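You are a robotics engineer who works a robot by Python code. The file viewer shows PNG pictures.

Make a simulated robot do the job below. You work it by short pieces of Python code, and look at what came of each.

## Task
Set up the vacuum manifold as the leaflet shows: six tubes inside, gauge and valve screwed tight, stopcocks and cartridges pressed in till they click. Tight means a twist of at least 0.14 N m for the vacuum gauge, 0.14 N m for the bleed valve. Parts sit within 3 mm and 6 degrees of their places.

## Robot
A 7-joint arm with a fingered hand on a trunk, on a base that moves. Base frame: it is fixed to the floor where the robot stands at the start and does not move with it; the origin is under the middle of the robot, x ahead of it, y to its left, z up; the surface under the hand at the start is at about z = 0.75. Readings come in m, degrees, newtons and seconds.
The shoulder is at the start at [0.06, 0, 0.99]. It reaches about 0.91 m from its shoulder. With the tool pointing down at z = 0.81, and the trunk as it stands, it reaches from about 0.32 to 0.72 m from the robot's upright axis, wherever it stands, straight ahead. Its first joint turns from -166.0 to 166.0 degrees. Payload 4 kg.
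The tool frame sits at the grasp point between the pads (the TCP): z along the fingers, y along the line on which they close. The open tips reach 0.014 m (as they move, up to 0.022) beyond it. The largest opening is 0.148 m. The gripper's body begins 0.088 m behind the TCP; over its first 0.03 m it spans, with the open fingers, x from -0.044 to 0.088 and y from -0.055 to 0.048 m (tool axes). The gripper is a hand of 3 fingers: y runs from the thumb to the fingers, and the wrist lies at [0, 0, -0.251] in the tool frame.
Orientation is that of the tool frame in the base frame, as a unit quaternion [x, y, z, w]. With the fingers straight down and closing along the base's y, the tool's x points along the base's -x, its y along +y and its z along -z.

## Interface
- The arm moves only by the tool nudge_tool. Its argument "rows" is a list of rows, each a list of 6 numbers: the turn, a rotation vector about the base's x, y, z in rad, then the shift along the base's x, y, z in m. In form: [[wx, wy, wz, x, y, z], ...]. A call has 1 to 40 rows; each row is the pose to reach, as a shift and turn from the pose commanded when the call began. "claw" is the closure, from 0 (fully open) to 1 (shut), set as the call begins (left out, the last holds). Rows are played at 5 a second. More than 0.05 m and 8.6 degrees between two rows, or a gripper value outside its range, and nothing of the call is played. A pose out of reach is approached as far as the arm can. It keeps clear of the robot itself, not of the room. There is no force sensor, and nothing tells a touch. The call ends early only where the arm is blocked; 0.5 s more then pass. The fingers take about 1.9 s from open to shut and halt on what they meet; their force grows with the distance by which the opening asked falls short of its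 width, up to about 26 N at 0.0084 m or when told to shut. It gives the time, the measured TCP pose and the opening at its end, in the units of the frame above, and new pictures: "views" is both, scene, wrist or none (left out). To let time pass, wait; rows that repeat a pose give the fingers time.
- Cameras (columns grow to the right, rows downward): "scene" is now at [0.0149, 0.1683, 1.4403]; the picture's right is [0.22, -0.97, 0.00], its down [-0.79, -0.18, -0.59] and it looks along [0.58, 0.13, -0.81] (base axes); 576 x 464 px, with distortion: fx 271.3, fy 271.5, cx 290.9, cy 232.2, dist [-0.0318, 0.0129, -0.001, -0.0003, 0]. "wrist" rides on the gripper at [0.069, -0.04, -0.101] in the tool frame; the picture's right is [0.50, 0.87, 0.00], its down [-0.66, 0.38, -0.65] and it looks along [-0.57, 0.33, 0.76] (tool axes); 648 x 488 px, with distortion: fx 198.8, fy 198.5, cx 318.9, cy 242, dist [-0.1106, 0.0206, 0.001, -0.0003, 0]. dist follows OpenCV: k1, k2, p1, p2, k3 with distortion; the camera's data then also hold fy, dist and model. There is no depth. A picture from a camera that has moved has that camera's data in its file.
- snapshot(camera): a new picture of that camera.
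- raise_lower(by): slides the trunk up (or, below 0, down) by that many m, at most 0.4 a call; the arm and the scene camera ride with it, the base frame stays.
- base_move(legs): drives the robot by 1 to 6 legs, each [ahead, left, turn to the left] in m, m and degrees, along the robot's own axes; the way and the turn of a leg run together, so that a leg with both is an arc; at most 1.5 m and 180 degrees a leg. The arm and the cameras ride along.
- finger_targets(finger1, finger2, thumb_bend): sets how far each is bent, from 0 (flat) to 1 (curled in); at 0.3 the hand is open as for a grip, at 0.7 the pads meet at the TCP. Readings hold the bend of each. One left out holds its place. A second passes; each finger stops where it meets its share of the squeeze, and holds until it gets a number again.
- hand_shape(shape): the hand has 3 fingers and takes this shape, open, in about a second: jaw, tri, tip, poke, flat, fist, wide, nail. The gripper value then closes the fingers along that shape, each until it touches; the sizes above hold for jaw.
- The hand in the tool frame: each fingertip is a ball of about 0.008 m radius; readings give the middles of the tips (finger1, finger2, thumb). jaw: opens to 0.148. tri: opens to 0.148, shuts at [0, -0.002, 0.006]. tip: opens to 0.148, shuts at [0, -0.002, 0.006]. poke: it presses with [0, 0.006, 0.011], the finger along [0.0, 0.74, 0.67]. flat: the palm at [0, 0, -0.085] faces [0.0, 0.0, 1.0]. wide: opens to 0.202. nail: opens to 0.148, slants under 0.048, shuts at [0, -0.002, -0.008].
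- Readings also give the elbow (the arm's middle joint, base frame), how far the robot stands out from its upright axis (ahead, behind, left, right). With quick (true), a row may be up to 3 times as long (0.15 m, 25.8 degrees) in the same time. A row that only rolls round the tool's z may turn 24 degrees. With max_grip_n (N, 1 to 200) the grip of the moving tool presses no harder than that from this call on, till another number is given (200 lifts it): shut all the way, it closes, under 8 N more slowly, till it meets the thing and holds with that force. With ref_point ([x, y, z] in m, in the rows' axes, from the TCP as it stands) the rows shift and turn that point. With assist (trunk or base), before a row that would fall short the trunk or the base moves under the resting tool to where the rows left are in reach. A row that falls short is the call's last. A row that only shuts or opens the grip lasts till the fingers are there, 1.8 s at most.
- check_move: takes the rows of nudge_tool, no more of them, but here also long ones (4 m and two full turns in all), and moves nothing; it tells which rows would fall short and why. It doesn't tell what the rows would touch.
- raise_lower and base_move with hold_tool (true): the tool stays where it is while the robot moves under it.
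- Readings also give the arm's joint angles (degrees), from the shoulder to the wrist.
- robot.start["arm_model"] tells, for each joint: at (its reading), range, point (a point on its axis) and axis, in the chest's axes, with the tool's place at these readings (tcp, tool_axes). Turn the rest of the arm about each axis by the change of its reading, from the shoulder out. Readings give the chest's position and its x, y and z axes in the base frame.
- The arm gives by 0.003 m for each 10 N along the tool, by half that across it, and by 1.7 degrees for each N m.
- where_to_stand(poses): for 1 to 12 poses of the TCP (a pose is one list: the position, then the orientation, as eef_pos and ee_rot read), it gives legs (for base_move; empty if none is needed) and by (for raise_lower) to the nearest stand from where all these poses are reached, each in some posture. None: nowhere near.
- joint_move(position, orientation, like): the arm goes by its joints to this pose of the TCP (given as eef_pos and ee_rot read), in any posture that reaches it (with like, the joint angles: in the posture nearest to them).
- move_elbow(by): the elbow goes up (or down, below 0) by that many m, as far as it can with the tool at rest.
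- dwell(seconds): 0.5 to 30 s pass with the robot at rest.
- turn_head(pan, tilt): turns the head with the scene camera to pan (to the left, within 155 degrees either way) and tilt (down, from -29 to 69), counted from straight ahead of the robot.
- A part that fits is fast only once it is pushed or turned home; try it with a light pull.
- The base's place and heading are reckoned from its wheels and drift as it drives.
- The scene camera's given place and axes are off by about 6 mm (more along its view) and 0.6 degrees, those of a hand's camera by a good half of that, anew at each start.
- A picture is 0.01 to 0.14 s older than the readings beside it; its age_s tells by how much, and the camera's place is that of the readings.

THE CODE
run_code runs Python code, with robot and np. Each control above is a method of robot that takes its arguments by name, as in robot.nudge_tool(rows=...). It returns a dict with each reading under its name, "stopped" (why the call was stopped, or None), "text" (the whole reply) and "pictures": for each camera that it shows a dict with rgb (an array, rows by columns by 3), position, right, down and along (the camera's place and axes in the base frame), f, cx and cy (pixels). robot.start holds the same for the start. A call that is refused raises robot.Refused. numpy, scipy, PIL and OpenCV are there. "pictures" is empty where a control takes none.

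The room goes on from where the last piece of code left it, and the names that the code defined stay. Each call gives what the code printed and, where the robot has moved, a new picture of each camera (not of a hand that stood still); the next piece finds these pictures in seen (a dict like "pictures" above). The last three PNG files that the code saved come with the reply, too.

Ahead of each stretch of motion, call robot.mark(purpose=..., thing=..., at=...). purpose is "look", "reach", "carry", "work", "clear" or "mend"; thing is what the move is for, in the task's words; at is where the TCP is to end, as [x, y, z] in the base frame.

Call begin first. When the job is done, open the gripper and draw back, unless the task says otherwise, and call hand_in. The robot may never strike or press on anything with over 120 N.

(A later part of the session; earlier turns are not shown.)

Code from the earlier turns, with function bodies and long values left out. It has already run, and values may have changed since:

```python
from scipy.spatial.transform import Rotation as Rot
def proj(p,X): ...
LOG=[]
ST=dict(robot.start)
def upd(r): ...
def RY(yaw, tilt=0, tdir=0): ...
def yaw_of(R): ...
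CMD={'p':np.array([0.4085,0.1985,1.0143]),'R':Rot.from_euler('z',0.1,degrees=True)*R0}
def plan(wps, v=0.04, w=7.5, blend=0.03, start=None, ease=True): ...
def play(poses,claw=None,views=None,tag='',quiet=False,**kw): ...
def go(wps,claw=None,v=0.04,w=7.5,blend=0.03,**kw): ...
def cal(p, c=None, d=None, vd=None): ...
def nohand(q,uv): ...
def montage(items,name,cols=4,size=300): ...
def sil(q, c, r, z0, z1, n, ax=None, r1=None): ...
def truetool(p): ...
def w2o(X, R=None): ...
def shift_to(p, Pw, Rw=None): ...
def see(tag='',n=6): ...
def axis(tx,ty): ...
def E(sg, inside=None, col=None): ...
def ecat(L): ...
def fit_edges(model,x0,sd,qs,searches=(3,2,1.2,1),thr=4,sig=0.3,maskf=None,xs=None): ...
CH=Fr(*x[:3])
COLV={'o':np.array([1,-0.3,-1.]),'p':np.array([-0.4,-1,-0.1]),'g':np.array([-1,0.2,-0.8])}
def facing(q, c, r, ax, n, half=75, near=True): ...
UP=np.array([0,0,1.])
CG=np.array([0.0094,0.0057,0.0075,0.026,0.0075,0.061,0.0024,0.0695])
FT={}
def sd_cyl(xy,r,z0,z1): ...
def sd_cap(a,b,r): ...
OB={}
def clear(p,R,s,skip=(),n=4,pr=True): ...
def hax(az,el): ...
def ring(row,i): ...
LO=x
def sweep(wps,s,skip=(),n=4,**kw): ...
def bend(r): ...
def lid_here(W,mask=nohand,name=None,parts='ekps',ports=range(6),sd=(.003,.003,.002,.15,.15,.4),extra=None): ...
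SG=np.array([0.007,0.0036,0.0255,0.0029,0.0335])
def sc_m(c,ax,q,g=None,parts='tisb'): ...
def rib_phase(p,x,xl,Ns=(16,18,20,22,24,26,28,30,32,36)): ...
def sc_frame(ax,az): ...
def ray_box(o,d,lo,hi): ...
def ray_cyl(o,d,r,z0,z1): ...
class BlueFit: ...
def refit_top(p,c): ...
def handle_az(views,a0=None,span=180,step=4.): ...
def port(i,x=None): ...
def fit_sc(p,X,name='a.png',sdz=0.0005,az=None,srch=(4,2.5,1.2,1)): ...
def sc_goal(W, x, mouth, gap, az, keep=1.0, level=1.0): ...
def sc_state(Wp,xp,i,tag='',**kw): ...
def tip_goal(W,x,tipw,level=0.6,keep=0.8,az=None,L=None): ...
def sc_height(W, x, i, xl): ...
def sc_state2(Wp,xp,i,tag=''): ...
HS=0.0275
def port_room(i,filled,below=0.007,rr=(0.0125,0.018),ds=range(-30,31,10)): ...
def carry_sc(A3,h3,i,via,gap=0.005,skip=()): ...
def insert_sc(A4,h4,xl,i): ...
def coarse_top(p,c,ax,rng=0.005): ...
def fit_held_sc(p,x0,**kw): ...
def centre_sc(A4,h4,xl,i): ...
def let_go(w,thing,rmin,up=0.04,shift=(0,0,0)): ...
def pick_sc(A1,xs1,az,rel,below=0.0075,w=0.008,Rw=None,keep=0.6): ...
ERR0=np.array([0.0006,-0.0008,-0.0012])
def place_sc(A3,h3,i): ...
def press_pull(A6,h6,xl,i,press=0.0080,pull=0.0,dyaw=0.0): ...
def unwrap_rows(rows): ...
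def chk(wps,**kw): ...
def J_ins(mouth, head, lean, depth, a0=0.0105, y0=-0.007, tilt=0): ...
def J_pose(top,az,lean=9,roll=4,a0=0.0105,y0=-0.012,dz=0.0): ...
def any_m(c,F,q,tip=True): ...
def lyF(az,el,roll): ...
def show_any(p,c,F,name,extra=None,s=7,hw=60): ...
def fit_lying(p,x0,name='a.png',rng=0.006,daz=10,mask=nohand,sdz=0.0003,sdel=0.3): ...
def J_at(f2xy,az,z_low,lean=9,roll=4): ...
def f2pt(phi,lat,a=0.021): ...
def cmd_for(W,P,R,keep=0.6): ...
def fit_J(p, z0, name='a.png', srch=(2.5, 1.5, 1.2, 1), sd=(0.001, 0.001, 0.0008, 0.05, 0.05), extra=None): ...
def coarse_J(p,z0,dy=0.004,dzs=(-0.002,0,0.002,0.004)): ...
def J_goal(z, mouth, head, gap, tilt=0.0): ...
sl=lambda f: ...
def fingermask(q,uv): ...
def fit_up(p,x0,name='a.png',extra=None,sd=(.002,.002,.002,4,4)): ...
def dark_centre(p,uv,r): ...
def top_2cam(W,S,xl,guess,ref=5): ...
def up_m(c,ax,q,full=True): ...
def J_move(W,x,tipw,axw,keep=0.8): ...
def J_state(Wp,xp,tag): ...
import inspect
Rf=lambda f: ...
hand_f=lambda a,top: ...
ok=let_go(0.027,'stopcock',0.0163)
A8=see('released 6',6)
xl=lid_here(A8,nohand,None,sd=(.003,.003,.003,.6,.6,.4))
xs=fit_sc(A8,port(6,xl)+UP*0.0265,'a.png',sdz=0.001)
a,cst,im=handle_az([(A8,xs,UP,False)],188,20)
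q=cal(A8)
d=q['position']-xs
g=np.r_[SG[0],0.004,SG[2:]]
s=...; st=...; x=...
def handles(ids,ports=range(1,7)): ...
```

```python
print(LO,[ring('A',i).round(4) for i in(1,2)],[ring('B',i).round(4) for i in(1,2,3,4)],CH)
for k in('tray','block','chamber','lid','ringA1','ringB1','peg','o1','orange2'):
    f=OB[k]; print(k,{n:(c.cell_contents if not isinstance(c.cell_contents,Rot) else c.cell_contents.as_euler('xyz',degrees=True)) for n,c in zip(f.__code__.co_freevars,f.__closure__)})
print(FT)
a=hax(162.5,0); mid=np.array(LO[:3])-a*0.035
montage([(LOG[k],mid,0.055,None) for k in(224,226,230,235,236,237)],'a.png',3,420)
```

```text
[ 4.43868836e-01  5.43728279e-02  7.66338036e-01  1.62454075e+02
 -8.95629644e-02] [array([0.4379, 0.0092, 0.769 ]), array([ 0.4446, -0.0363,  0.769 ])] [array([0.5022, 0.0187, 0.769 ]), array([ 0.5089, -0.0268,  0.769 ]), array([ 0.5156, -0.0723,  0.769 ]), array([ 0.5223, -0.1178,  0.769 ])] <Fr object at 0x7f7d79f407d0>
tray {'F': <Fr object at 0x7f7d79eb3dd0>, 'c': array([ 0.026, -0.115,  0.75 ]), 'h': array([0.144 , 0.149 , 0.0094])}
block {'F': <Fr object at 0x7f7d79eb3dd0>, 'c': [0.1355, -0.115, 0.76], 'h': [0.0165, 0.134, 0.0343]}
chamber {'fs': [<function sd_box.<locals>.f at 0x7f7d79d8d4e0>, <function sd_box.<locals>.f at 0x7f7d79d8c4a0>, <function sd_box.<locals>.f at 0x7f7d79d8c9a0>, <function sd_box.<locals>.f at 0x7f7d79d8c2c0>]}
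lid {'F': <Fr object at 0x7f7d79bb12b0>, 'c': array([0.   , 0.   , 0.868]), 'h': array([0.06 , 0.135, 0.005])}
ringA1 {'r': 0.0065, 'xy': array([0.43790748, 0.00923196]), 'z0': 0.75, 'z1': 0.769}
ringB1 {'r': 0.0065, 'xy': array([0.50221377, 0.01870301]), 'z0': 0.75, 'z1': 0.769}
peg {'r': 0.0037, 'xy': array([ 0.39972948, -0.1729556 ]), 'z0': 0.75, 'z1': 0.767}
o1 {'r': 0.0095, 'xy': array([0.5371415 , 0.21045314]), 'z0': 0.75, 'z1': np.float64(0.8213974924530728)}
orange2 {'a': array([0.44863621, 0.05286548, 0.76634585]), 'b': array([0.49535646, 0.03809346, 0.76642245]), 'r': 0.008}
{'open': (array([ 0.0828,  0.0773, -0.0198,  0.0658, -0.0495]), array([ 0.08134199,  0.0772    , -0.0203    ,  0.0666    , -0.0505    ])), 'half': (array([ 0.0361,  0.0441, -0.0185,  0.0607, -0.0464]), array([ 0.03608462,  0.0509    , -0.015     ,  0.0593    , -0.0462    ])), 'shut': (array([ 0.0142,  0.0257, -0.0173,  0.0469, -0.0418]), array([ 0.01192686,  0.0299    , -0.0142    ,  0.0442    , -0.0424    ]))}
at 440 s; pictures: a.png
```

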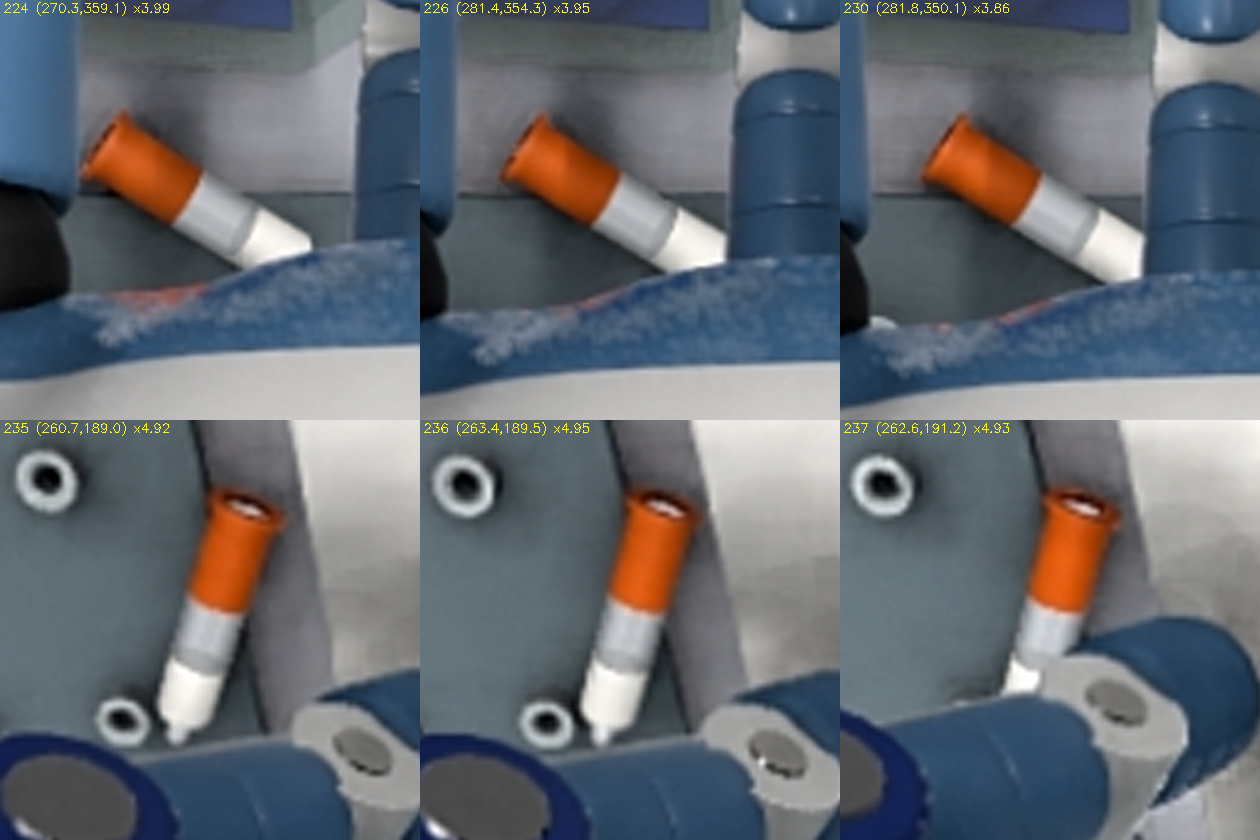

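```python
PHI=(30,150,-90)
def tipz(r): return float(np.interp(r,[0.008,0.02,0.035],[0.0058,0.006,0.0085]))
def side_pose(top,az,k,sig,s,rp,roll,lean=0,off=0.0,zl=0.7594+0.0078):
    # finger k alone on the left (sig=+1: az-90 side) of the part; the two others opposite; roll raises the az-90 side; off = gap between pair and part
    a=hax(az,0); n=hax(az-90,0); d=hax(PHI[k],0)
    R=Rot.align_vectors([-UP,n*sig],[[0,0,1],d],weights=[np.inf,1])[0]
    Rr=Rot.from_rotvec(a*np.radians(roll)); Rr=Rr if Rr.apply(n)[2]*roll>=0 else Rr.inv()
    Rl=Rot.from_rotvec(n*np.radians(lean)); Rl=Rl if Rl.apply(a)[2]*lean<=0 else Rl.inv()
    R=Rl*Rr*R
    pair=[hax(PHI[j],0)*rp+UP*tipz(rp) for j in range(3) if j!=k]; m=np.mean(pair,0)
    P=np.array(top)-a*s-n*sig*(0.015+off)-R.apply(m)
    balls=[P+R.apply(b) for b in pair]+[P+R.apply(d*(0.030-rp/2)+UP*tipz(0.030-rp/2))]
    low=min(b[2] for b in (balls[:2] if sig>0 else balls[2:])); P[2]+=zl-low
    return P,R
def radii(k,rp,rs): return [rs if j==k else rp for j in range(3)]
res=[]
for k,sig in((1,1),(2,-1),(0,-1),(1,-1),(2,1),(0,1)):
    for s in(0.018,0.024,0.030):
        for rp in(0.010,0.016):
            for roll in(0,5,10,15):
                P,R=side_pose(LO[:3],LO[3],k,sig,s,rp,roll,0,0.003); c1=clear(P,R,radii(k,rp,0.036-rp/2),skip=('tray','table','orange2','orange2tip'),pr=False)[0]
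                P,R=side_pose(LO[:3],LO[3],k,sig,s,rp,roll,0,0.0); c2=clear(P,R,radii(k,rp,0.030-rp/2),skip=('tray','table','orange2','orange2tip'),pr=False)[0]
                res.append((min(c1[0],c2[0]),k,sig,s,rp,roll,c1,c2))
for roll in(0,5,10,15):
    for r in sorted([r for r in res if r[5]==roll],reverse=True)[:5]: print(r)
    print()
```

```text
(-11.5, 1, 1, 0.03, 0.01, 0, (-11.5, 'chamber', 'f2mid'), (-11.1, 'chamber', 'f2mid'))
(-12.0, 0, 1, 0.03, 0.01, 0, (-12.0, 'lid', 'cam'), (-12.0, 'lid', 'cam'))
(-12.7, 2, 1, 0.03, 0.01, 0, (-12.7, 'chamber', 'thmid'), (-12.3, 'chamber', 'thmid'))
(-12.7, 1, 1, 0.03, 0.016, 0, (-12.7, 'chamber', 'f2mid'), (-12.1, 'chamber', 'f2mid'))
(-12.7, 0, 1, 0.03, 0.016, 0, (-12.7, 'chamber', 'f1mid'), (-12.1, 'chamber', 'f1mid'))

(-7.3, 1, 1, 0.03, 0.01, 5, (-7.3, 'chamber', 'f2mid'), (-7.0, 'chamber', 'f2mid'))
(-8.3, 0, 1, 0.03, 0.01, 5, (-8.3, 'lid', 'cam'), (-8.3, 'lid', 'cam'))
(-8.5, 2, 1, 0.03, 0.01, 5, (-8.5, 'chamber', 'thmid'), (-8.1, 'chamber', 'thmid'))
(-8.5, 1, 1, 0.03, 0.016, 5, (-8.5, 'chamber', 'f2mid'), (-8.0, 'chamber', 'f2mid'))
(-8.5, 0, 1, 0.03, 0.016, 5, (-8.5, 'chamber', 'f1mid'), (-8.0, 'chamber', 'f1mid'))

(-2.6, 1, 1, 0.03, 0.01, 10, (-2.6, 'chamber', 'f2mid'), (-2.4, 'chamber', 'f2mid'))
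(-3.8, 2, 1, 0.03, 0.01, 10, (-3.8, 'chamber', 'thmid'), (-3.6, 'chamber', 'thmid'))
(-3.9, 1, 1, 0.03, 0.016, 10, (-3.9, 'chamber', 'f2mid'), (-3.5, 'chamber', 'f2mid'))
(-4.9, 0, 1, 0.03, 0.016, 10, (-4.9, 'lid', 'cam'), (-4.9, 'lid', 'cam'))
(-5.1, 2, 1, 0.03, 0.016, 10, (-5.1, 'chamber', 'thmid'), (-4.6, 'chamber', 'thmid'))

(2.3, 1, 1, 0.03, 0.01, 15, (2.3, 'chamber', 'f2mid'), (2.4, 'chamber', 'f2mid'))
(1.2, 2, 1, 0.03, 0.01, 15, (1.2, 'chamber', 'thmid'), (1.2, 'chamber', 'thmid'))
(1.1, 1, 1, 0.03, 0.016, 15, (1.1, 'chamber', 'f2mid'), (1.4, 'chamber', 'f2mid'))
(-0.1, 2, 1, 0.03, 0.016, 15, (-0.1, 'chamber', 'thmid'), (0.2, 'chamber', 'thmid'))
(-0.3, 1, 1, 0.024, 0.01, 15, (-0.3, 'chamber', 'f2mid'), (-0.2, 'chamber', 'f2mid'))
at 440 s; pictures: none, as the robot has not moved
```

```python
for f in OB['chamber'].__closure__[0].cell_contents: print({n:c.cell_contents for n,c in zip(f.__code__.co_freevars,f.__closure__) if n!='F'})
def lc_m(x,q,col='o'):
    c=x[:3]; ax=hax(x[3],x[4]); C=COLV[col]
    Ls=[E(s,c-ax*0.015,C) for s in sil(q,c,CG[2],-CG[3]+0.001,-0.005,8,ax)]+[E(facing(q,c-ax*CG[3],CG[2],ax,8,55),c-ax*0.015,C),E(facing(q,c,CG[0],ax,8,60),c-ax*0.01,C)]+[E(s) for s in sil(q,c,CG[2],-CG[5]+0.001,-0.044,6,ax)]
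    return ecat(Ls)
qs=[cal(LOG[k]) for k in(226,230,235,236,237)]
LO2,s,st=fit_edges(lc_m,LO,[.002,.002,.001,3,1.5],qs,searches=(3,2,1.2,1),thr=5); print(LO2,s,st)
montage([(LOG[k],mid,0.05,lambda q:lc_m(LO2,q)[0]) for k in(226,230,235,237)],'a.png',2,500)
res=[]
for k,sig in((1,1),(2,1),(2,-1),(0,-1),(1,-1)):
    for s in(0.034,0.038,0.042,0.046):
        for rp in(0.0085,):
          for lean in(-8,0,6):
            for roll in(4,8,12):
                P,R=side_pose(LO2[:3],LO2[3],k,sig,s,rp,roll,lean,0.002); c1=clear(P,R,radii(k,rp,0.035-rp/2),skip=('tray','table','orange2','orange2tip'),pr=False)[:2]
                P,R=side_pose(LO2[:3],LO2[3],k,sig,s,rp,roll,lean,0.0); c2=clear(P,R,radii(k,rp,0.030-rp/2),skip=('tray','table','orange2','orange2tip'),pr=False)[0]
                res.append((min(c1[0][0],c2[0]),k,sig,s,lean,roll,c1,c2))
for roll in(4,8,12):
    for r in sorted([r for r in res if r[5]==roll],reverse=True)[:6]: print(r)
    print()
```

```text
{'c': [0.0565, 0, 0.8], 'h': [0.004, 0.135, 0.0625]}
{'c': [-0.0565, 0, 0.8], 'h': [0.004, 0.135, 0.0625]}
{'c': [0, 0.131, 0.8], 'h': [0.0605, 0.004, 0.0625]}
{'c': [0, -0.131, 0.8], 'h': [0.0605, 0.004, 0.0625]}
[ 4.44947331e-01  5.56449382e-02  7.64389195e-01  1.59227347e+02
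 -1.97276898e+00] [1.25789366e-04 5.62718225e-05 2.91860544e-04 1.15413206e-01
 4.77665232e-01] [(35, 0.11), (36, 0.11), (42, 0.12), (42, 0.13), (37, 0.12)]
(0.9, 1, 1, 0.038, -8, 4, [(0.9, 'chamber', 'f2mid'), (3.0, 'ringB1', 'thtip')], (1.5, 'chamber', 'f2mid'))
(-0.3, 2, 1, 0.038, -8, 4, [(-0.3, 'chamber', 'thmid'), (1.2, 'ringB1', 'f1tip')], (0.3, 'chamber', 'thmid'))
(-0.5, 1, 1, 0.042, -8, 4, [(0.1, 'ringB1', 'thtip'), (2.8, 'chamber', 'f2mid')], (-0.5, 'ringB1', 'thtip'))
(-0.9, 1, 1, 0.042, 0, 4, [(-0.9, 'chamber', 'f2mid'), (0.8, 'ringB1', 'thtip')], (-0.3, 'chamber', 'f2mid'))
(-1.1, 1, 1, 0.034, -8, 4, [(-1.1, 'chamber', 'f2mid'), (6.4, 'ringB1', 'thtip')], (-0.5, 'chamber', 'f2mid'))
(-1.9, 1, 1, 0.046, 6, 4, [(-1.8, 'chamber', 'f2mid'), (-1.5, 'ringB1', 'thtip')], (-1.9, 'ringB1', 'thtip'))

(2.7, 1, 1, 0.034, -8, 8, [(2.7, 'chamber', 'f2mid'), (6.5, 'ringB1', 'thtip')], (3.2, 'chamber', 'f2mid'))
(2.6, 1, 1, 0.038, -8, 8, [(3.1, 'ringB1', 'thtip'), (4.6, 'chamber', 'f2mid')], (2.6, 'ringB1', 'thtip'))
(1.5, 2, 1, 0.034, -8, 8, [(1.5, 'chamber', 'thmid'), (3.9, 'ringB1', 'f1tip')], (2.1, 'chamber', 'thmid'))
(0.6, 1, 1, 0.038, 0, 8, [(0.6, 'chamber', 'f2mid'), (4.3, 'ringB1', 'thtip')], (1.2, 'chamber', 'f2mid'))
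(0.5, 2, 1, 0.038, -8, 8, [(1.3, 'ringB1', 'f1tip'), (3.5, 'chamber', 'thmid')], (0.5, 'ringB1', 'f1tip'))
(0.4, 1, 1, 0.042, 0, 8, [(0.8, 'ringB1', 'thtip'), (2.5, 'chamber', 'f2mid')], (0.4, 'ringB1', 'thtip'))

(6.0, 1, 1, 0.034, -8, 12, [(6.6, 'chamber', 'f2mid'), (6.6, 'ringB1', 'thtip')], (6.0, 'ringB1', 'thtip'))
(3.8, 1, 1, 0.038, 0, 12, [(4.3, 'chamber', 'f2mid'), (4.4, 'ringB1', 'thtip')], (3.8, 'ringB1', 'thtip'))
(3.1, 2, 1, 0.034, -8, 12, [(4.0, 'ringB1', 'f1tip'), (5.5, 'chamber', 'thmid')], (3.1, 'ringB1', 'f1tip'))
(2.6, 1, 1, 0.038, -8, 12, [(3.2, 'ringB1', 'thtip'), (8.6, 'chamber', 'f2mid')], (2.6, 'ringB1', 'thtip'))
(2.4, 1, 1, 0.034, 0, 12, [(2.4, 'chamber', 'f2mid'), (7.5, 'ringA1', 'f1tip')], (2.9, 'chamber', 'f2mid'))
(1.9, 2, -1, 0.046, -8, 12, [(1.9, 'chamber', 'f1mid'), (6.6, 'ringB1', 'thtip')], (3.6, 'chamber', 'f1mid'))
at 440 s; pictures: a.png
```

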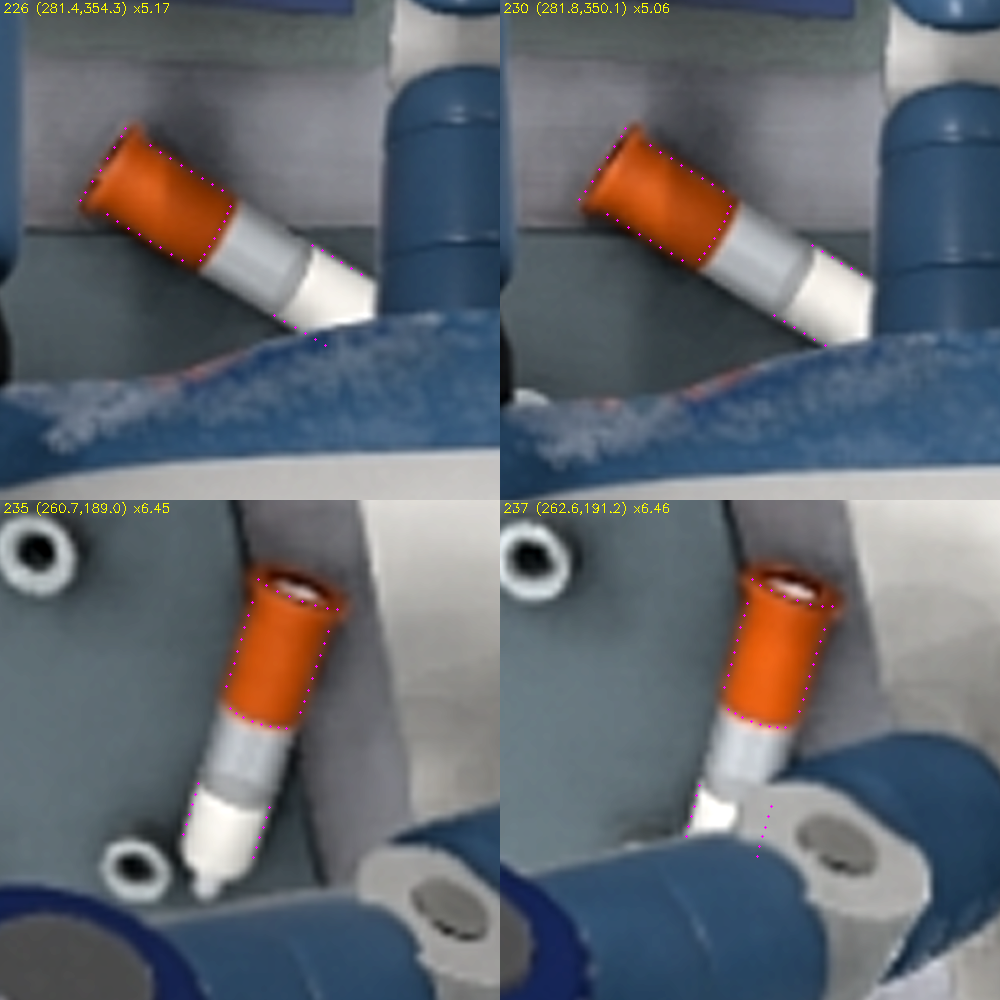

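```python
LO3=np.r_[LO2[:2],0.7660,LO2[3],0.0]
OB['orange2']=sd_cap(LO3[:3]-hax(LO3[3],0)*0.005,LO3[:3]-hax(LO3[3],0)*0.054,0.0076)
def tipz(r): return float(np.interp(r,[0.008,0.02,0.025,0.035],[0.0058,0.0063,0.0073,0.009]))
for s in(0.036,0.038,0.040):
  for roll in(10,12,14):
    P,R=side_pose(LO3[:3],LO3[3],2,1,s,0.0085,roll,0,0.002,zl=0.7670); rr=radii(2,0.0085,0.031)
    print(s,roll,clear(P,R,rr,skip=('tray','table','orange2','orange2tip'),pr=False)[:3],[(P+R.apply(hax(PHI[j],0)*r+UP*tipz(r))).round(4)[2] for j,r in enumerate(radii(2,0.0085,0.0257))])
PG,RG=side_pose(LO3[:3],LO3[3],2,1,0.038,0.0085,12,0,0.0,zl=0.7670); print(PG,yaw_of(RG))
topT=RG.inv().apply(LO3[:3]-PG); axT=RG.inv().apply(hax(LO3[3],0)); print(topT,axT)
def up_pose(topT,axT,head,topw):
    R=Rot.align_vectors([UP,hax(head,0)],[axT,[0,0,1]],weights=[np.inf,1])[0]; return np.array(topw)-R.apply(topT),R
for head in(70,80,88,98):
    P,R=up_pose(topT,axT,head,port(5)+UP*(0.0268+0.060)); print(head,P.round(4),clear(P,R,radii(2,0.0085,0.0257),pr=False)[:4],'cam',(P+R.apply([0.069,-0.04,-0.101])).round(3))
```

```text
0.036 10 [(0.2, 'chamber', 'thmid'), (4.0, 'ringB1', 'f1tip'), (8.3, 'ringA1', 'f2tip')] [np.float64(0.767), np.float64(0.767), np.float64(0.7706)]
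0.036 12 [(2.1, 'chamber', 'thmid'), (4.0, 'ringB1', 'f1tip'), (7.7, 'ringA1', 'f2tip')] [np.float64(0.767), np.float64(0.767), np.float64(0.7717)]
0.036 14 [(4.0, 'chamber', 'thmid'), (4.0, 'ringB1', 'f1tip'), (7.1, 'ringA1', 'f2tip')] [np.float64(0.767), np.float64(0.767), np.float64(0.7727)]
0.038 10 [(1.1, 'chamber', 'thmid'), (2.4, 'ringB1', 'f1tip'), (8.9, 'ringA1', 'f2tip')] [np.float64(0.767), np.float64(0.767), np.float64(0.7706)]
0.038 12 [(2.4, 'ringB1', 'f1tip'), (3.0, 'chamber', 'thmid'), (8.2, 'ringA1', 'f2tip')] [np.float64(0.767), np.float64(0.767), np.float64(0.7717)]
0.038 14 [(2.4, 'ringB1', 'f1tip'), (5.0, 'chamber', 'thmid'), (7.5, 'ringA1', 'f2tip')] [np.float64(0.767), np.float64(0.767), np.float64(0.7727)]
0.04 10 [(0.8, 'ringB1', 'f1tip'), (2.1, 'chamber', 'thmid'), (9.3, 'ringA1', 'f2tip')] [np.float64(0.767), np.float64(0.767), np.float64(0.7706)]
0.04 12 [(0.9, 'ringB1', 'f1tip'), (4.0, 'chamber', 'thmid'), (8.6, 'ringA1', 'f2tip')] [np.float64(0.767), np.float64(0.767), np.float64(0.7717)]
0.04 14 [(0.9, 'ringB1', 'f1tip'), (6.0, 'chamber', 'thmid'), (7.9, 'ringA1', 'f2tip')] [np.float64(0.767), np.float64(0.767), np.float64(0.7727)]
[0.47620239 0.03089825 0.77357726] 159.22734730932805
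[-0.038      -0.0102143   0.00991766] [-1.00000000e+00  2.51382049e-17  1.21948471e-16]
70 [0.4217 0.1337 0.9315] [(6.7, 't5', 'f1tip'), (10.9, 't6', 'thtip'), (11.1, 'lid', 'f1mid'), (21.6, 'chamber', 'f1mid')] cam [0.425 0.025 0.862]
80 [0.423  0.1315 0.9315] [(6.7, 't5', 'f1tip'), (11.1, 'lid', 'f1mid'), (12.4, 't6', 'thtip'), (22.0, 'chamber', 'f1mid')] cam [0.445 0.025 0.862]
88 [0.4242 0.1299 0.9315] [(6.7, 't5', 'f1tip'), (11.1, 'lid', 'f1mid'), (14.0, 't6', 'f1mid'), (22.1, 'chamber', 'f1prox')] cam [0.461 0.028 0.862]
98 [0.426  0.1283 0.9315] [(6.7, 't5', 'f1tip'), (8.1, 't6', 'f1mid'), (11.1, 'lid', 'f1mid'), (17.1, 'port6', 'f1mid')] cam [0.48  0.034 0.862]
at 440 s; pictures: none, as the robot has not moved
```

```python
p0,Ra=CMD['p'].copy(),CMD['R']
nrm=hax(LO3[3]-90,0); Ph=PG-RG.apply([0,0,0.032])-nrm*0.005
ph,Rh=w2o(Ph,RG); ph=ph-ERR0; print(ph,yaw_of(Ra),yaw_of(Rh))
y0=yaw_of(Ra); y1=yaw_of(Rh)-360
def Rmix(f): return RY(y0+(y1-y0)*f,12*f,70)
wps=[(p0+[0,-0.001,0.03],Ra,0.015),(p0+[0.008,-0.025,0.05],Rmix(0.2)),(np.r_[0.465,0.03,0.945],Rmix(0.55)),(np.r_[ph[0]-0.004,ph[1]-0.014,0.885],Rmix(0.9)),(ph+[-0.002,-0.008,0.03],Rh),(ph,Rh,0.015)]
sweep(wps,0.021,n=6,blend=0.012); print(chk(wps,blend=0.012)); print(len(plan(wps,blend=0.012)))
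```

```text
[0.47008625 0.01970476 0.80607798] -28.15064774566499 158.9512135090944
[(5.7, 't5', 'f1tip', 0.0), (6.1, 't6', 'thtip', 0.0), (15.3, 'lid', 'thmid', 0.99), (15.5, 'chamber', 'thmid', 0.99), (22.4, 'ringA1', 'f2tip', 0.99), (22.7, 'orange2', 'thtip', 0.99)]
every row is in reach
fingertips at the last pose, as now bent (base frame): [[0.485, 0.003, 0.797], [0.45, 0.016, 0.797], [0.478, 0.039, 0.803]]
29
at 440 s; pictures: scene, wrist
```

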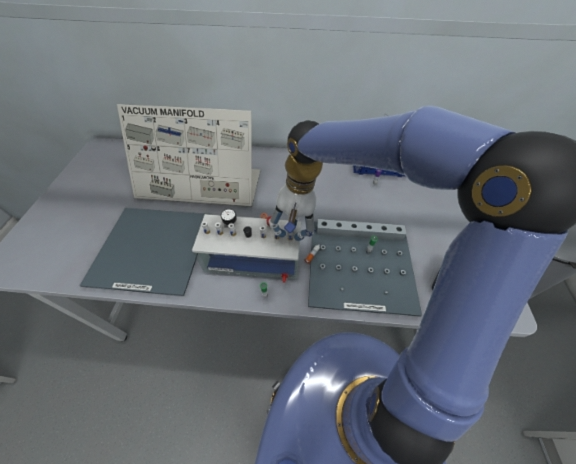

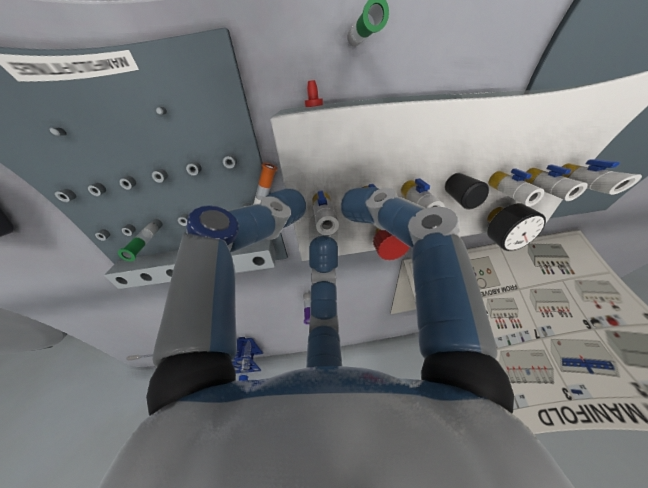

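```python
pg,Rg=w2o(PG,RG); Pu,Ru=up_pose(topT,axT,80,port(5)+UP*(0.0268+0.060)); pu,Ru_=w2o(Pu,Ru)
rv=(Ru_*Rg.inv()).as_rotvec(); print(np.degrees(np.linalg.norm(rv)),rv/np.linalg.norm(rv)); Rq=lambda f:Rot.from_rotvec(rv*f)*Rg
w2=[(pg,Rg),(ph,Rg),(np.r_[0.455,0.0,0.88],Rq(0.1)),(np.r_[0.44,0.02,0.965],Rq(0.55)),(np.r_[0.425,0.09,0.975],Ru_),(pu+UP*0.025,Ru_),(pu,Ru_)]
print(chk(wps+w2,blend=0.012))
sweep(w2[2:],radii(2,0.0085,0.0257),n=6,start=w2[1],blend=0.012)
```

```text
107.84615691578253 [ 0.71369613  0.50602738 -0.48432853]
every row is in reach
fingertips at the last pose, as now bent (base frame): [[0.413, 0.138, 0.911], [0.413, 0.138, 0.948], [0.444, 0.132, 0.93]]
[(6.7, 't5', 'f1tip', 0.99), (11.1, 'lid', 'f1mid', 0.99), (12.4, 't6', 'thtip', 0.99), (15.5, 'chamber', 'thmid', 0.0), (25.3, 't4', 'f1tip', 0.99), (26.0, 'port6', 'f1mid', 0.99)]
at 440 s; pictures: scene, wrist
```

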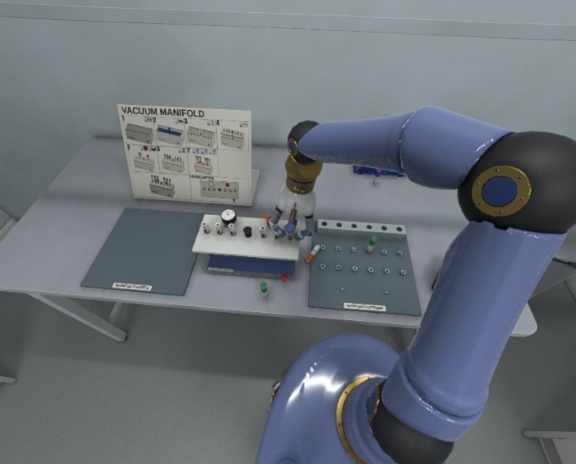

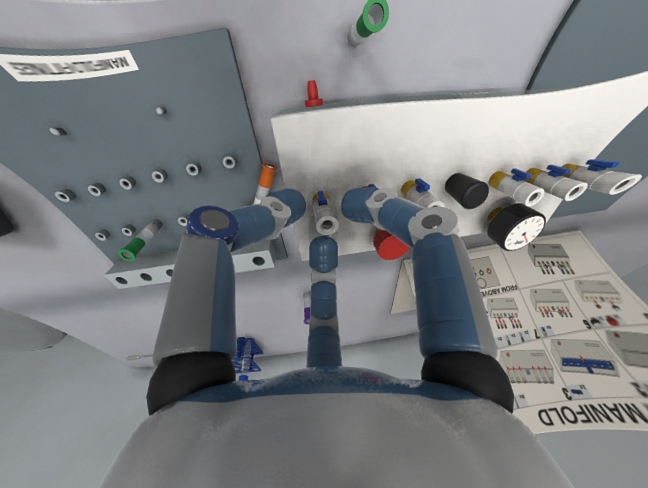

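```python
robot.mark(purpose='reach',thing='orange cartridge (lying)',at=ph.tolist())
go(wps,blend=0.012)
r=robot.finger_targets(finger1=0.695,finger2=0.695,thumb_bend=bend(0.0315)); upd(r); print(r['fingertips'],r['bend'])
C1=see('over lying cart',6)
def fit_lc(p,x0,name='a.png',sd=(.003,.003,.0004,3,0.7),mask=None,srch=(4,2.5,1.2,1),half=0.05):
    q=cal(p); x,s,st=fit_edges(lc_m,x0,sd,[q],searches=srch,thr=5,maskf=mask); tp,tR=truetool(p); ax=hax(x[3],x[4])
    print('lc',x[:3].round(4),x[3:].round(1),st,'sd',(s*[1e3,1e3,1e3,1,1]).round(2),'top in tool',(tR.inv().apply(x[:3]-tp)*1000).round(1),'axis',tR.inv().apply(ax).round(3),'err',((w2o(tp)-p['cmd'][0])*1000).round(1))
    montage([(p,x[:3]-ax*0.035,half,np.r_[lc_m(x,q)[0],[x[:3]-ax*CG[7]]])],name,1,800); return x
c1=fit_lc(C1,LO3,mask=fingermask)
```

```text
t 445.9 cmd [0.4701 0.0197 0.8061] err mm [-1.  -0.4 -2. ] deg [-0.46 -0.06  0.42] w 0.0273 J [-2.4, 23.0, 19.5, 121.9, 2.4, 28.7, 128.5] chest z 0.9894
[[0.0099, 0.0044, 0.0054], [-0.0083, 0.0054, 0.0063], [-0.0007, -0.0318, 0.0055]] [0.69, 0.69, 0.57]
view 238 pts 5 med 0.25 [-0.   0.2  0.1] [ 0.01  0.01 -0.05]
lc [0.4441 0.0558 0.7664] [1.595e+02 1.000e-01] [(36, 0.11)] sd [0.28 0.15 0.35 0.17 0.49] top in tool [-36.6 -15.   40.9] axis [-1.    -0.    -0.006] err [-1.3  0.8 -2.5]
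at 447 s; pictures: scene, wrist, a.png
```

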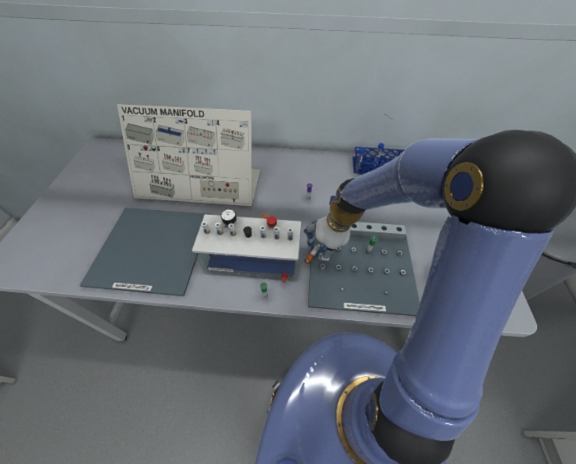

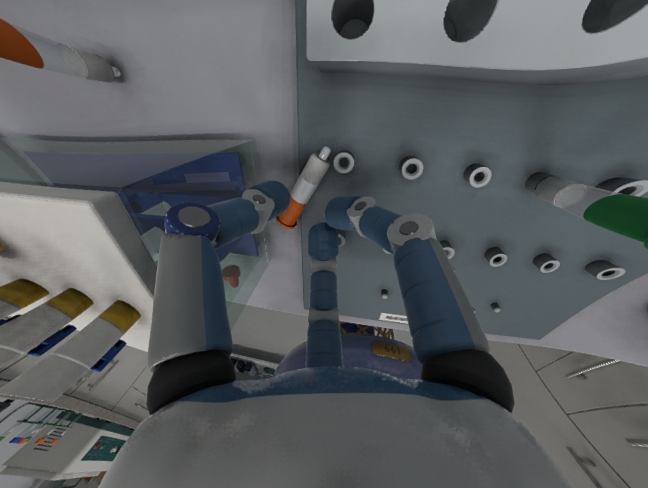

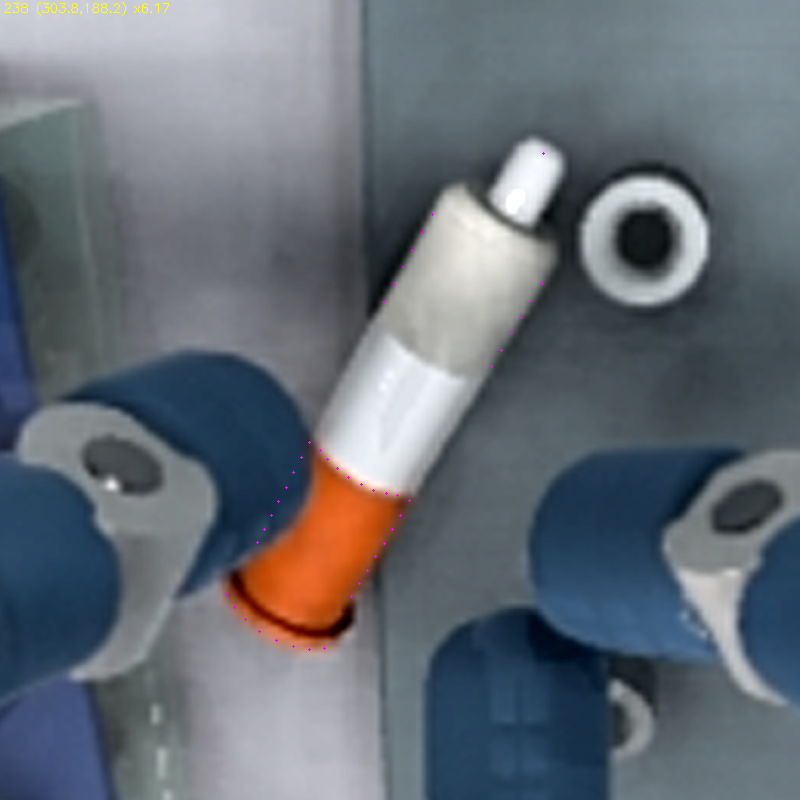

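```python
def tipz(r): return 0.0058
PG,RG=side_pose(c1[:3],c1[3],2,1,0.038,0.0098,11.5,0,0.002,zl=0.7666)
print(clear(PG,RG,[0.0108,0.0099,0.0318],skip=('tray','table','orange2tip'),pr=False)[:4])
pc,R=shift_to(C1,PG,RG); print((pc-CMD['p'])*1000,np.degrees((R*CMD['R'].inv()).as_rotvec()))
robot.mark(purpose='reach',thing='orange cartridge (lying)',at=pc.tolist())
go([(pc-R.apply([0,0,0.012])-nrm*0.0005,R),(pc,R,0.006)],v=0.011,blend=0.004)
C2=see('around cart',6); c2=fit_lc(C2,c1,mask=fingermask); tp,tR=truetool(C2); print(tp-PG,ST['fingertips'],(tp+tR.apply(np.array(ST['fingertips']))).round(4))
clear(tp,tR,[0.0108,0.0099,0.0318],skip=('tray','table','orange2tip'));
```

```text
[(1.0, 'orange2', 'f2tip'), (1.1, 'chamber', 'thmid'), (1.4, 'ringB1', 'f1tip'), (7.5, 'ringA1', 'f2tip')]
[  4.87371548   8.38827673 -30.2682341 ] [-0.04684487  0.2426461   0.05218754]
t 448.2 cmd [0.475  0.0281 0.7758] err mm [-0.9  0.9  0.5] deg [-0.65  0.33  0.3 ] w 0.0231 J [-5.0, 27.8, 17.7, 120.6, 1.1, 25.6, 129.9] chest z 0.9894
view 239 pts 3 med 0.25 [ 1.2  0.9 -0.5] [ 0.03 -0.04 -0.02]
lc [0.4441 0.0559 0.767 ] [ 1.595e+02 -1.000e-01] [(43, 0.12)] sd [0.29 0.12 0.3  0.12 0.4 ] top in tool [-37.8 -12.   11.5] axis [-1.     0.001  0.007] err [-1.6  0.4 -0.1]
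[-0.00028602 -0.00042436  0.00242584] [[0.0099, 0.0044, 0.0054], [-0.0083, 0.0054, 0.0063], [-0.0007, -0.0318, 0.0055]] [[0.4828 0.0231 0.7695]
 [0.4655 0.0287 0.7685]
 [0.4853 0.06   0.7765]]
[(1.4, 'chamber', 'thmid'), (1.8, 'orange2', 'f2tip'), (2.9, 'ringB1', 'f1tip'), (9.0, 'ringA1', 'f2tip')]
at 448 s; pictures: scene, wrist, a.png
```

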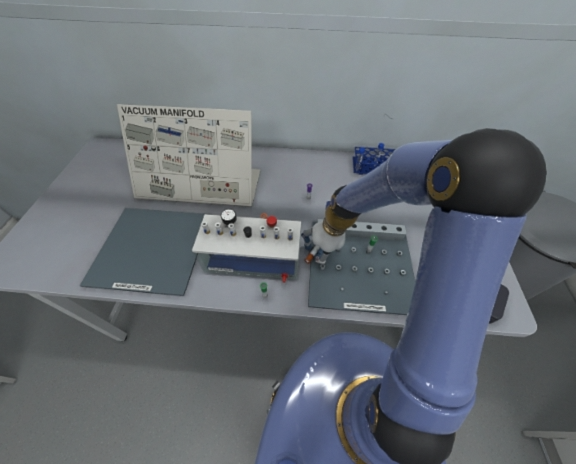

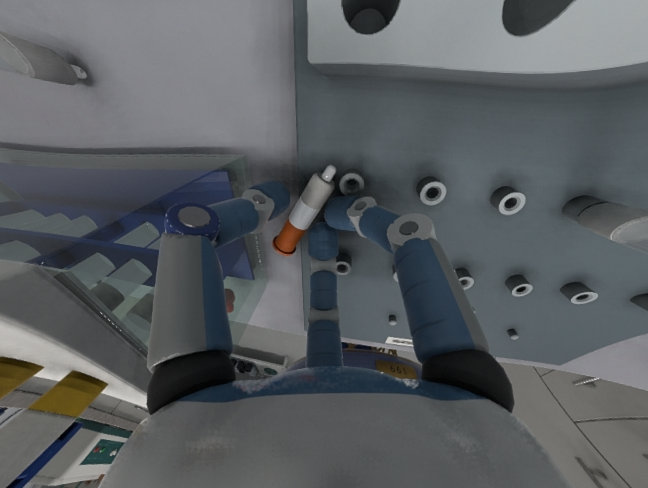

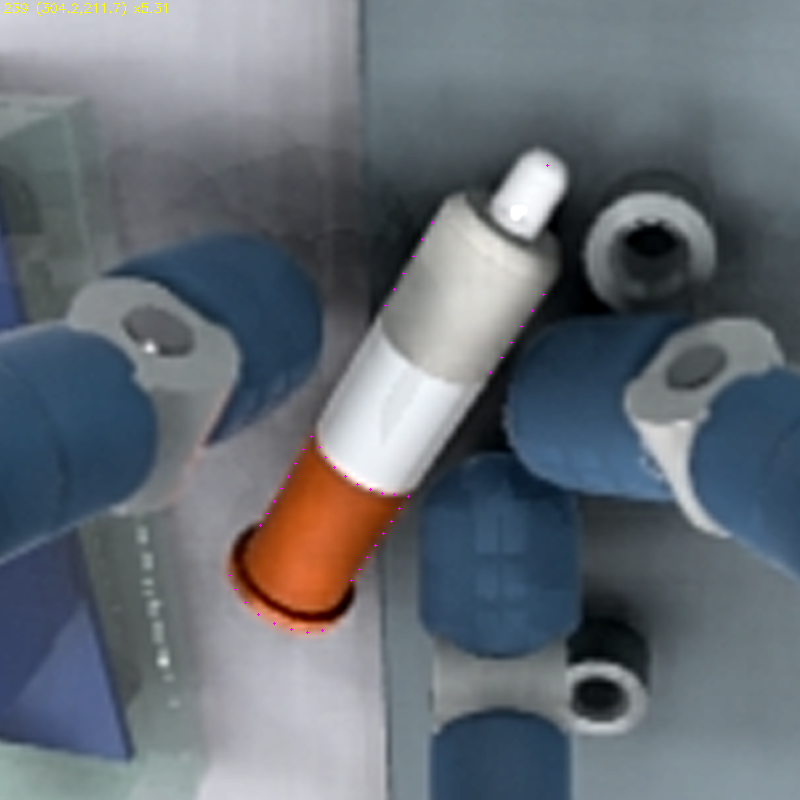

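```python
play([(CMD['p']-UP*0.0022,CMD['R'])],max_grip_n=7)
C3=see('down',6); c3=fit_lc(C3,c2,mask=fingermask); tp,tR=truetool(C3); print(tp-PG,ST['fingertips'],(tp+tR.apply(np.array(ST['fingertips']))).round(4))
```

```text
t 448.9 cmd [0.475  0.0281 0.7736] err mm [ 0.4 -0.7  0.2] deg [-0.65  0.33  0.3 ] w 0.0226 J [-4.9, 28.0, 17.6, 120.6, 1.1, 25.3, 129.7] chest z 0.9894
view 240 pts 3 med 0.31 [0.2 0.2 0.3] [ 0.01 -0.   -0.05]
lc [0.4445 0.0556 0.7671] [159.5  -0.3] [(44, 0.11)] sd [0.29 0.12 0.29 0.11 0.38] top in tool [-37.9 -13.    9.6] axis [-1.    0.    0.01] err [-1.3 -0.6  0.3]
[-2.30118957e-05 -1.37356449e-03  6.01824735e-04] [[0.0081, 0.0055, 0.006], [-0.0083, 0.0054, 0.0063], [-0.0007, -0.0318, 0.0055]] [[0.481  0.0218 0.7669]
 [0.4657 0.0277 0.7667]
 [0.4856 0.0591 0.7747]]
at 449 s; pictures: scene, wrist, a.png
```

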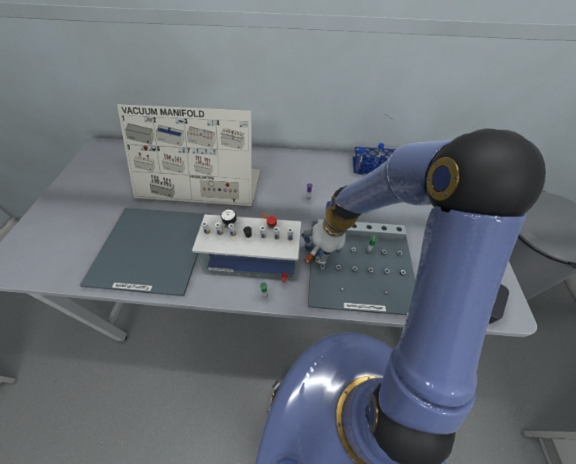

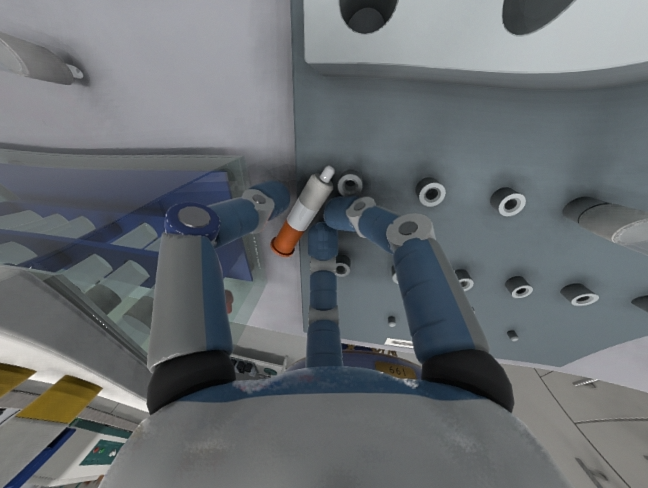

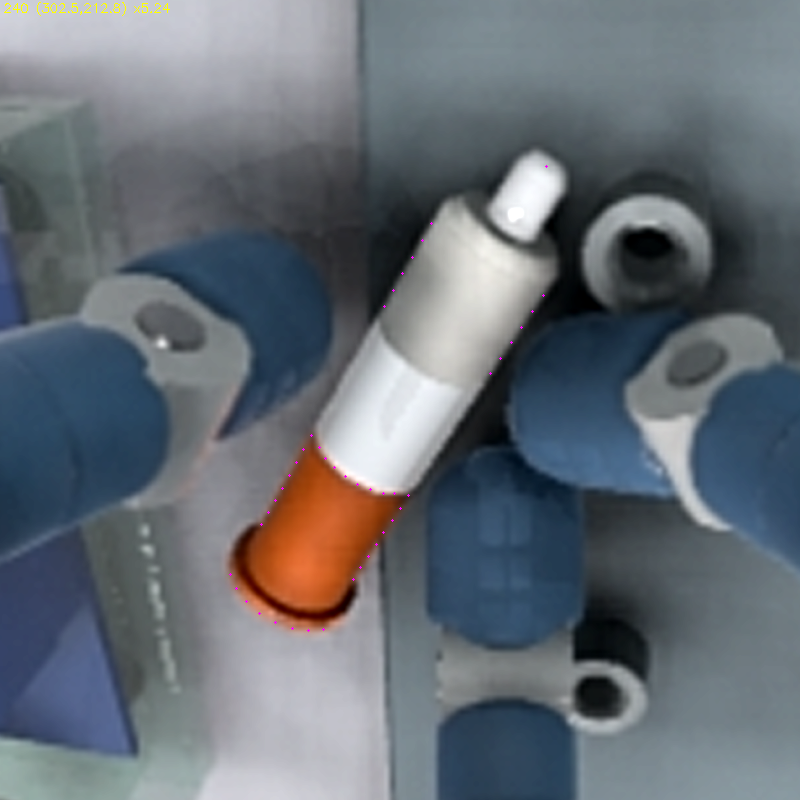

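```python
r=robot.finger_targets(finger1=0.705,finger2=0.705,thumb_bend=bend(0.017)); upd(r); print(r['fingertips'],r['bend'],r['width'])
C4=see('closed',6); c4=fit_lc(C4,np.r_[c3[:3]-nrm*0.002,c3[3:]],mask=fingermask,sd=(.003,.003,.0008,4,2))
```

```text
[[0.0066, 0.0047, 0.0055], [-0.007, 0.0051, 0.0058], [0.0001, -0.0208, 0.0077]] [0.7, 0.7, 0.64] 0.0116
view 241 pts 3 med 0.28 [0.1 0.2 0.2] [ 0.01  0.   -0.05]
lc [0.443  0.0506 0.7672] [161.1  -0.7] [(36, 0.1)] sd [0.46 0.15 0.44 0.13 0.51] top in tool [-37.6  -7.4   8.8] axis [-1.     0.029  0.011] err [-1.2 -0.1  0.6]
at 450 s; pictures: scene, wrist, a.png
```

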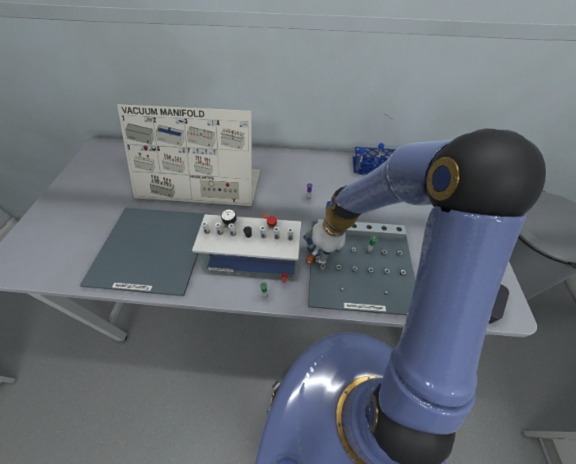

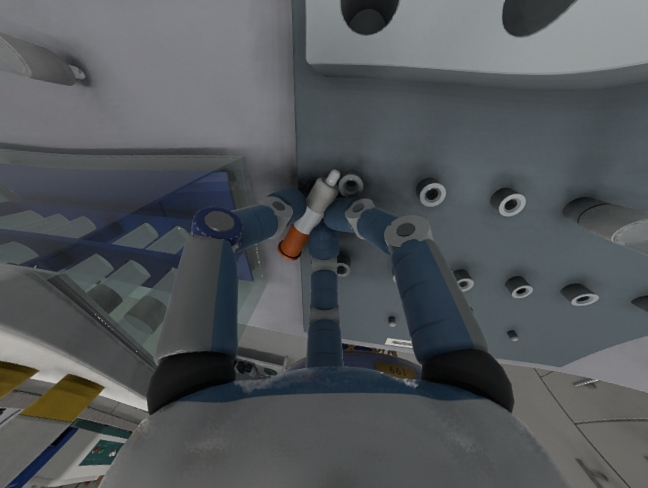

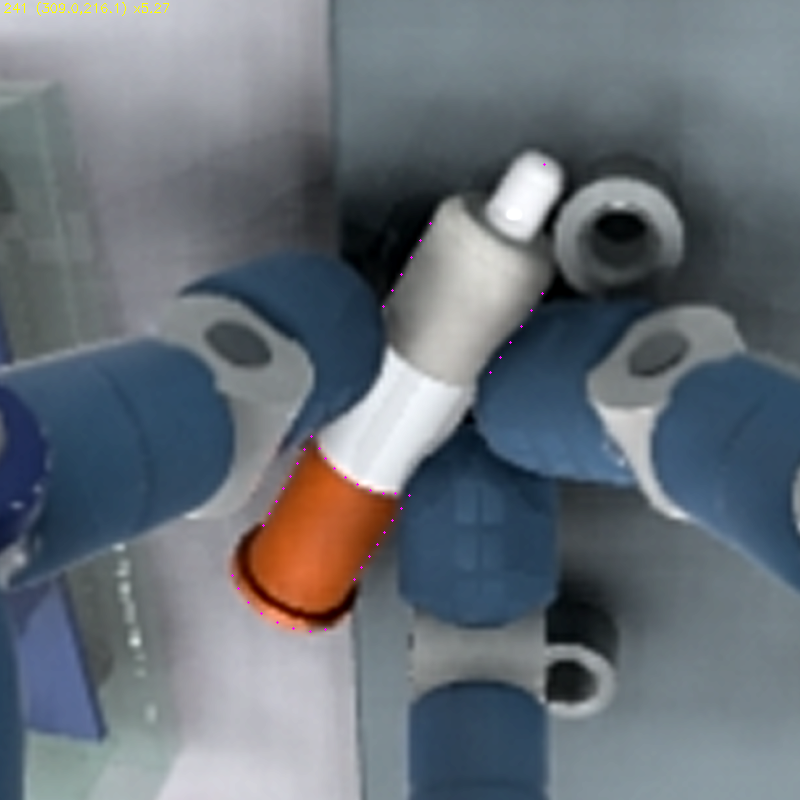

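```python
p0,Ra=CMD['p'].copy(),CMD['R']; pe=p0+UP*0.026-nrm*0.005
robot.mark(purpose='carry',thing='orange cartridge',at=pe.tolist())
play([(p0+UP*0.003,Ra),(p0+UP*0.009,Ra),(p0+UP*0.017-nrm*0.0015,Ra),(pe,Ra)])
def lc_carry(Wa,x,Wb):
    ta,Ra=truetool(Wa); tb,Rb=truetool(Wb); D=Rb*Ra.inv(); a=D.apply(hax(x[3],x[4])); return np.r_[tb+D.apply(x[:3]-ta),np.degrees(np.arctan2(a[1],a[0])),np.degrees(np.arcsin(a[2]))]
C5=see('lifted',6); c5=fit_lc(C5,lc_carry(C4,c4,C5),mask=fingermask,sd=(.001,.001,.0008,3,3),srch=(2.5,1.2,1)); print(ST['fingertips'])
```

```text
t 451.4 cmd [0.4732 0.0234 0.7996] err mm [ 1.2 -0.9  0.1] deg [-0.44  0.17  0.3 ] w 0.0104 J [-3.4, 24.3, 18.4, 120.5, 2.5, 29.1, 128.4] chest z 0.9894
view 242 pts 6 med 0.21 [ 0.3 -0.8 -0.2] [ 0.03 -0.02 -0.06]
lc [0.4427 0.0452 0.7917] [159.7   0.7] [(31, 0.02)] sd [0.54 0.17 0.49 0.15 0.65] top in tool [-37.7  -7.5   9.1] axis [-1.     0.002 -0.01 ] err [ 0.3 -1.2 -0.5]
[[0.0066, 0.0049, 0.0069], [-0.0078, 0.005, 0.0069], [-0.0004, -0.0189, 0.007]]
at 451 s; pictures: scene, wrist, a.png
```

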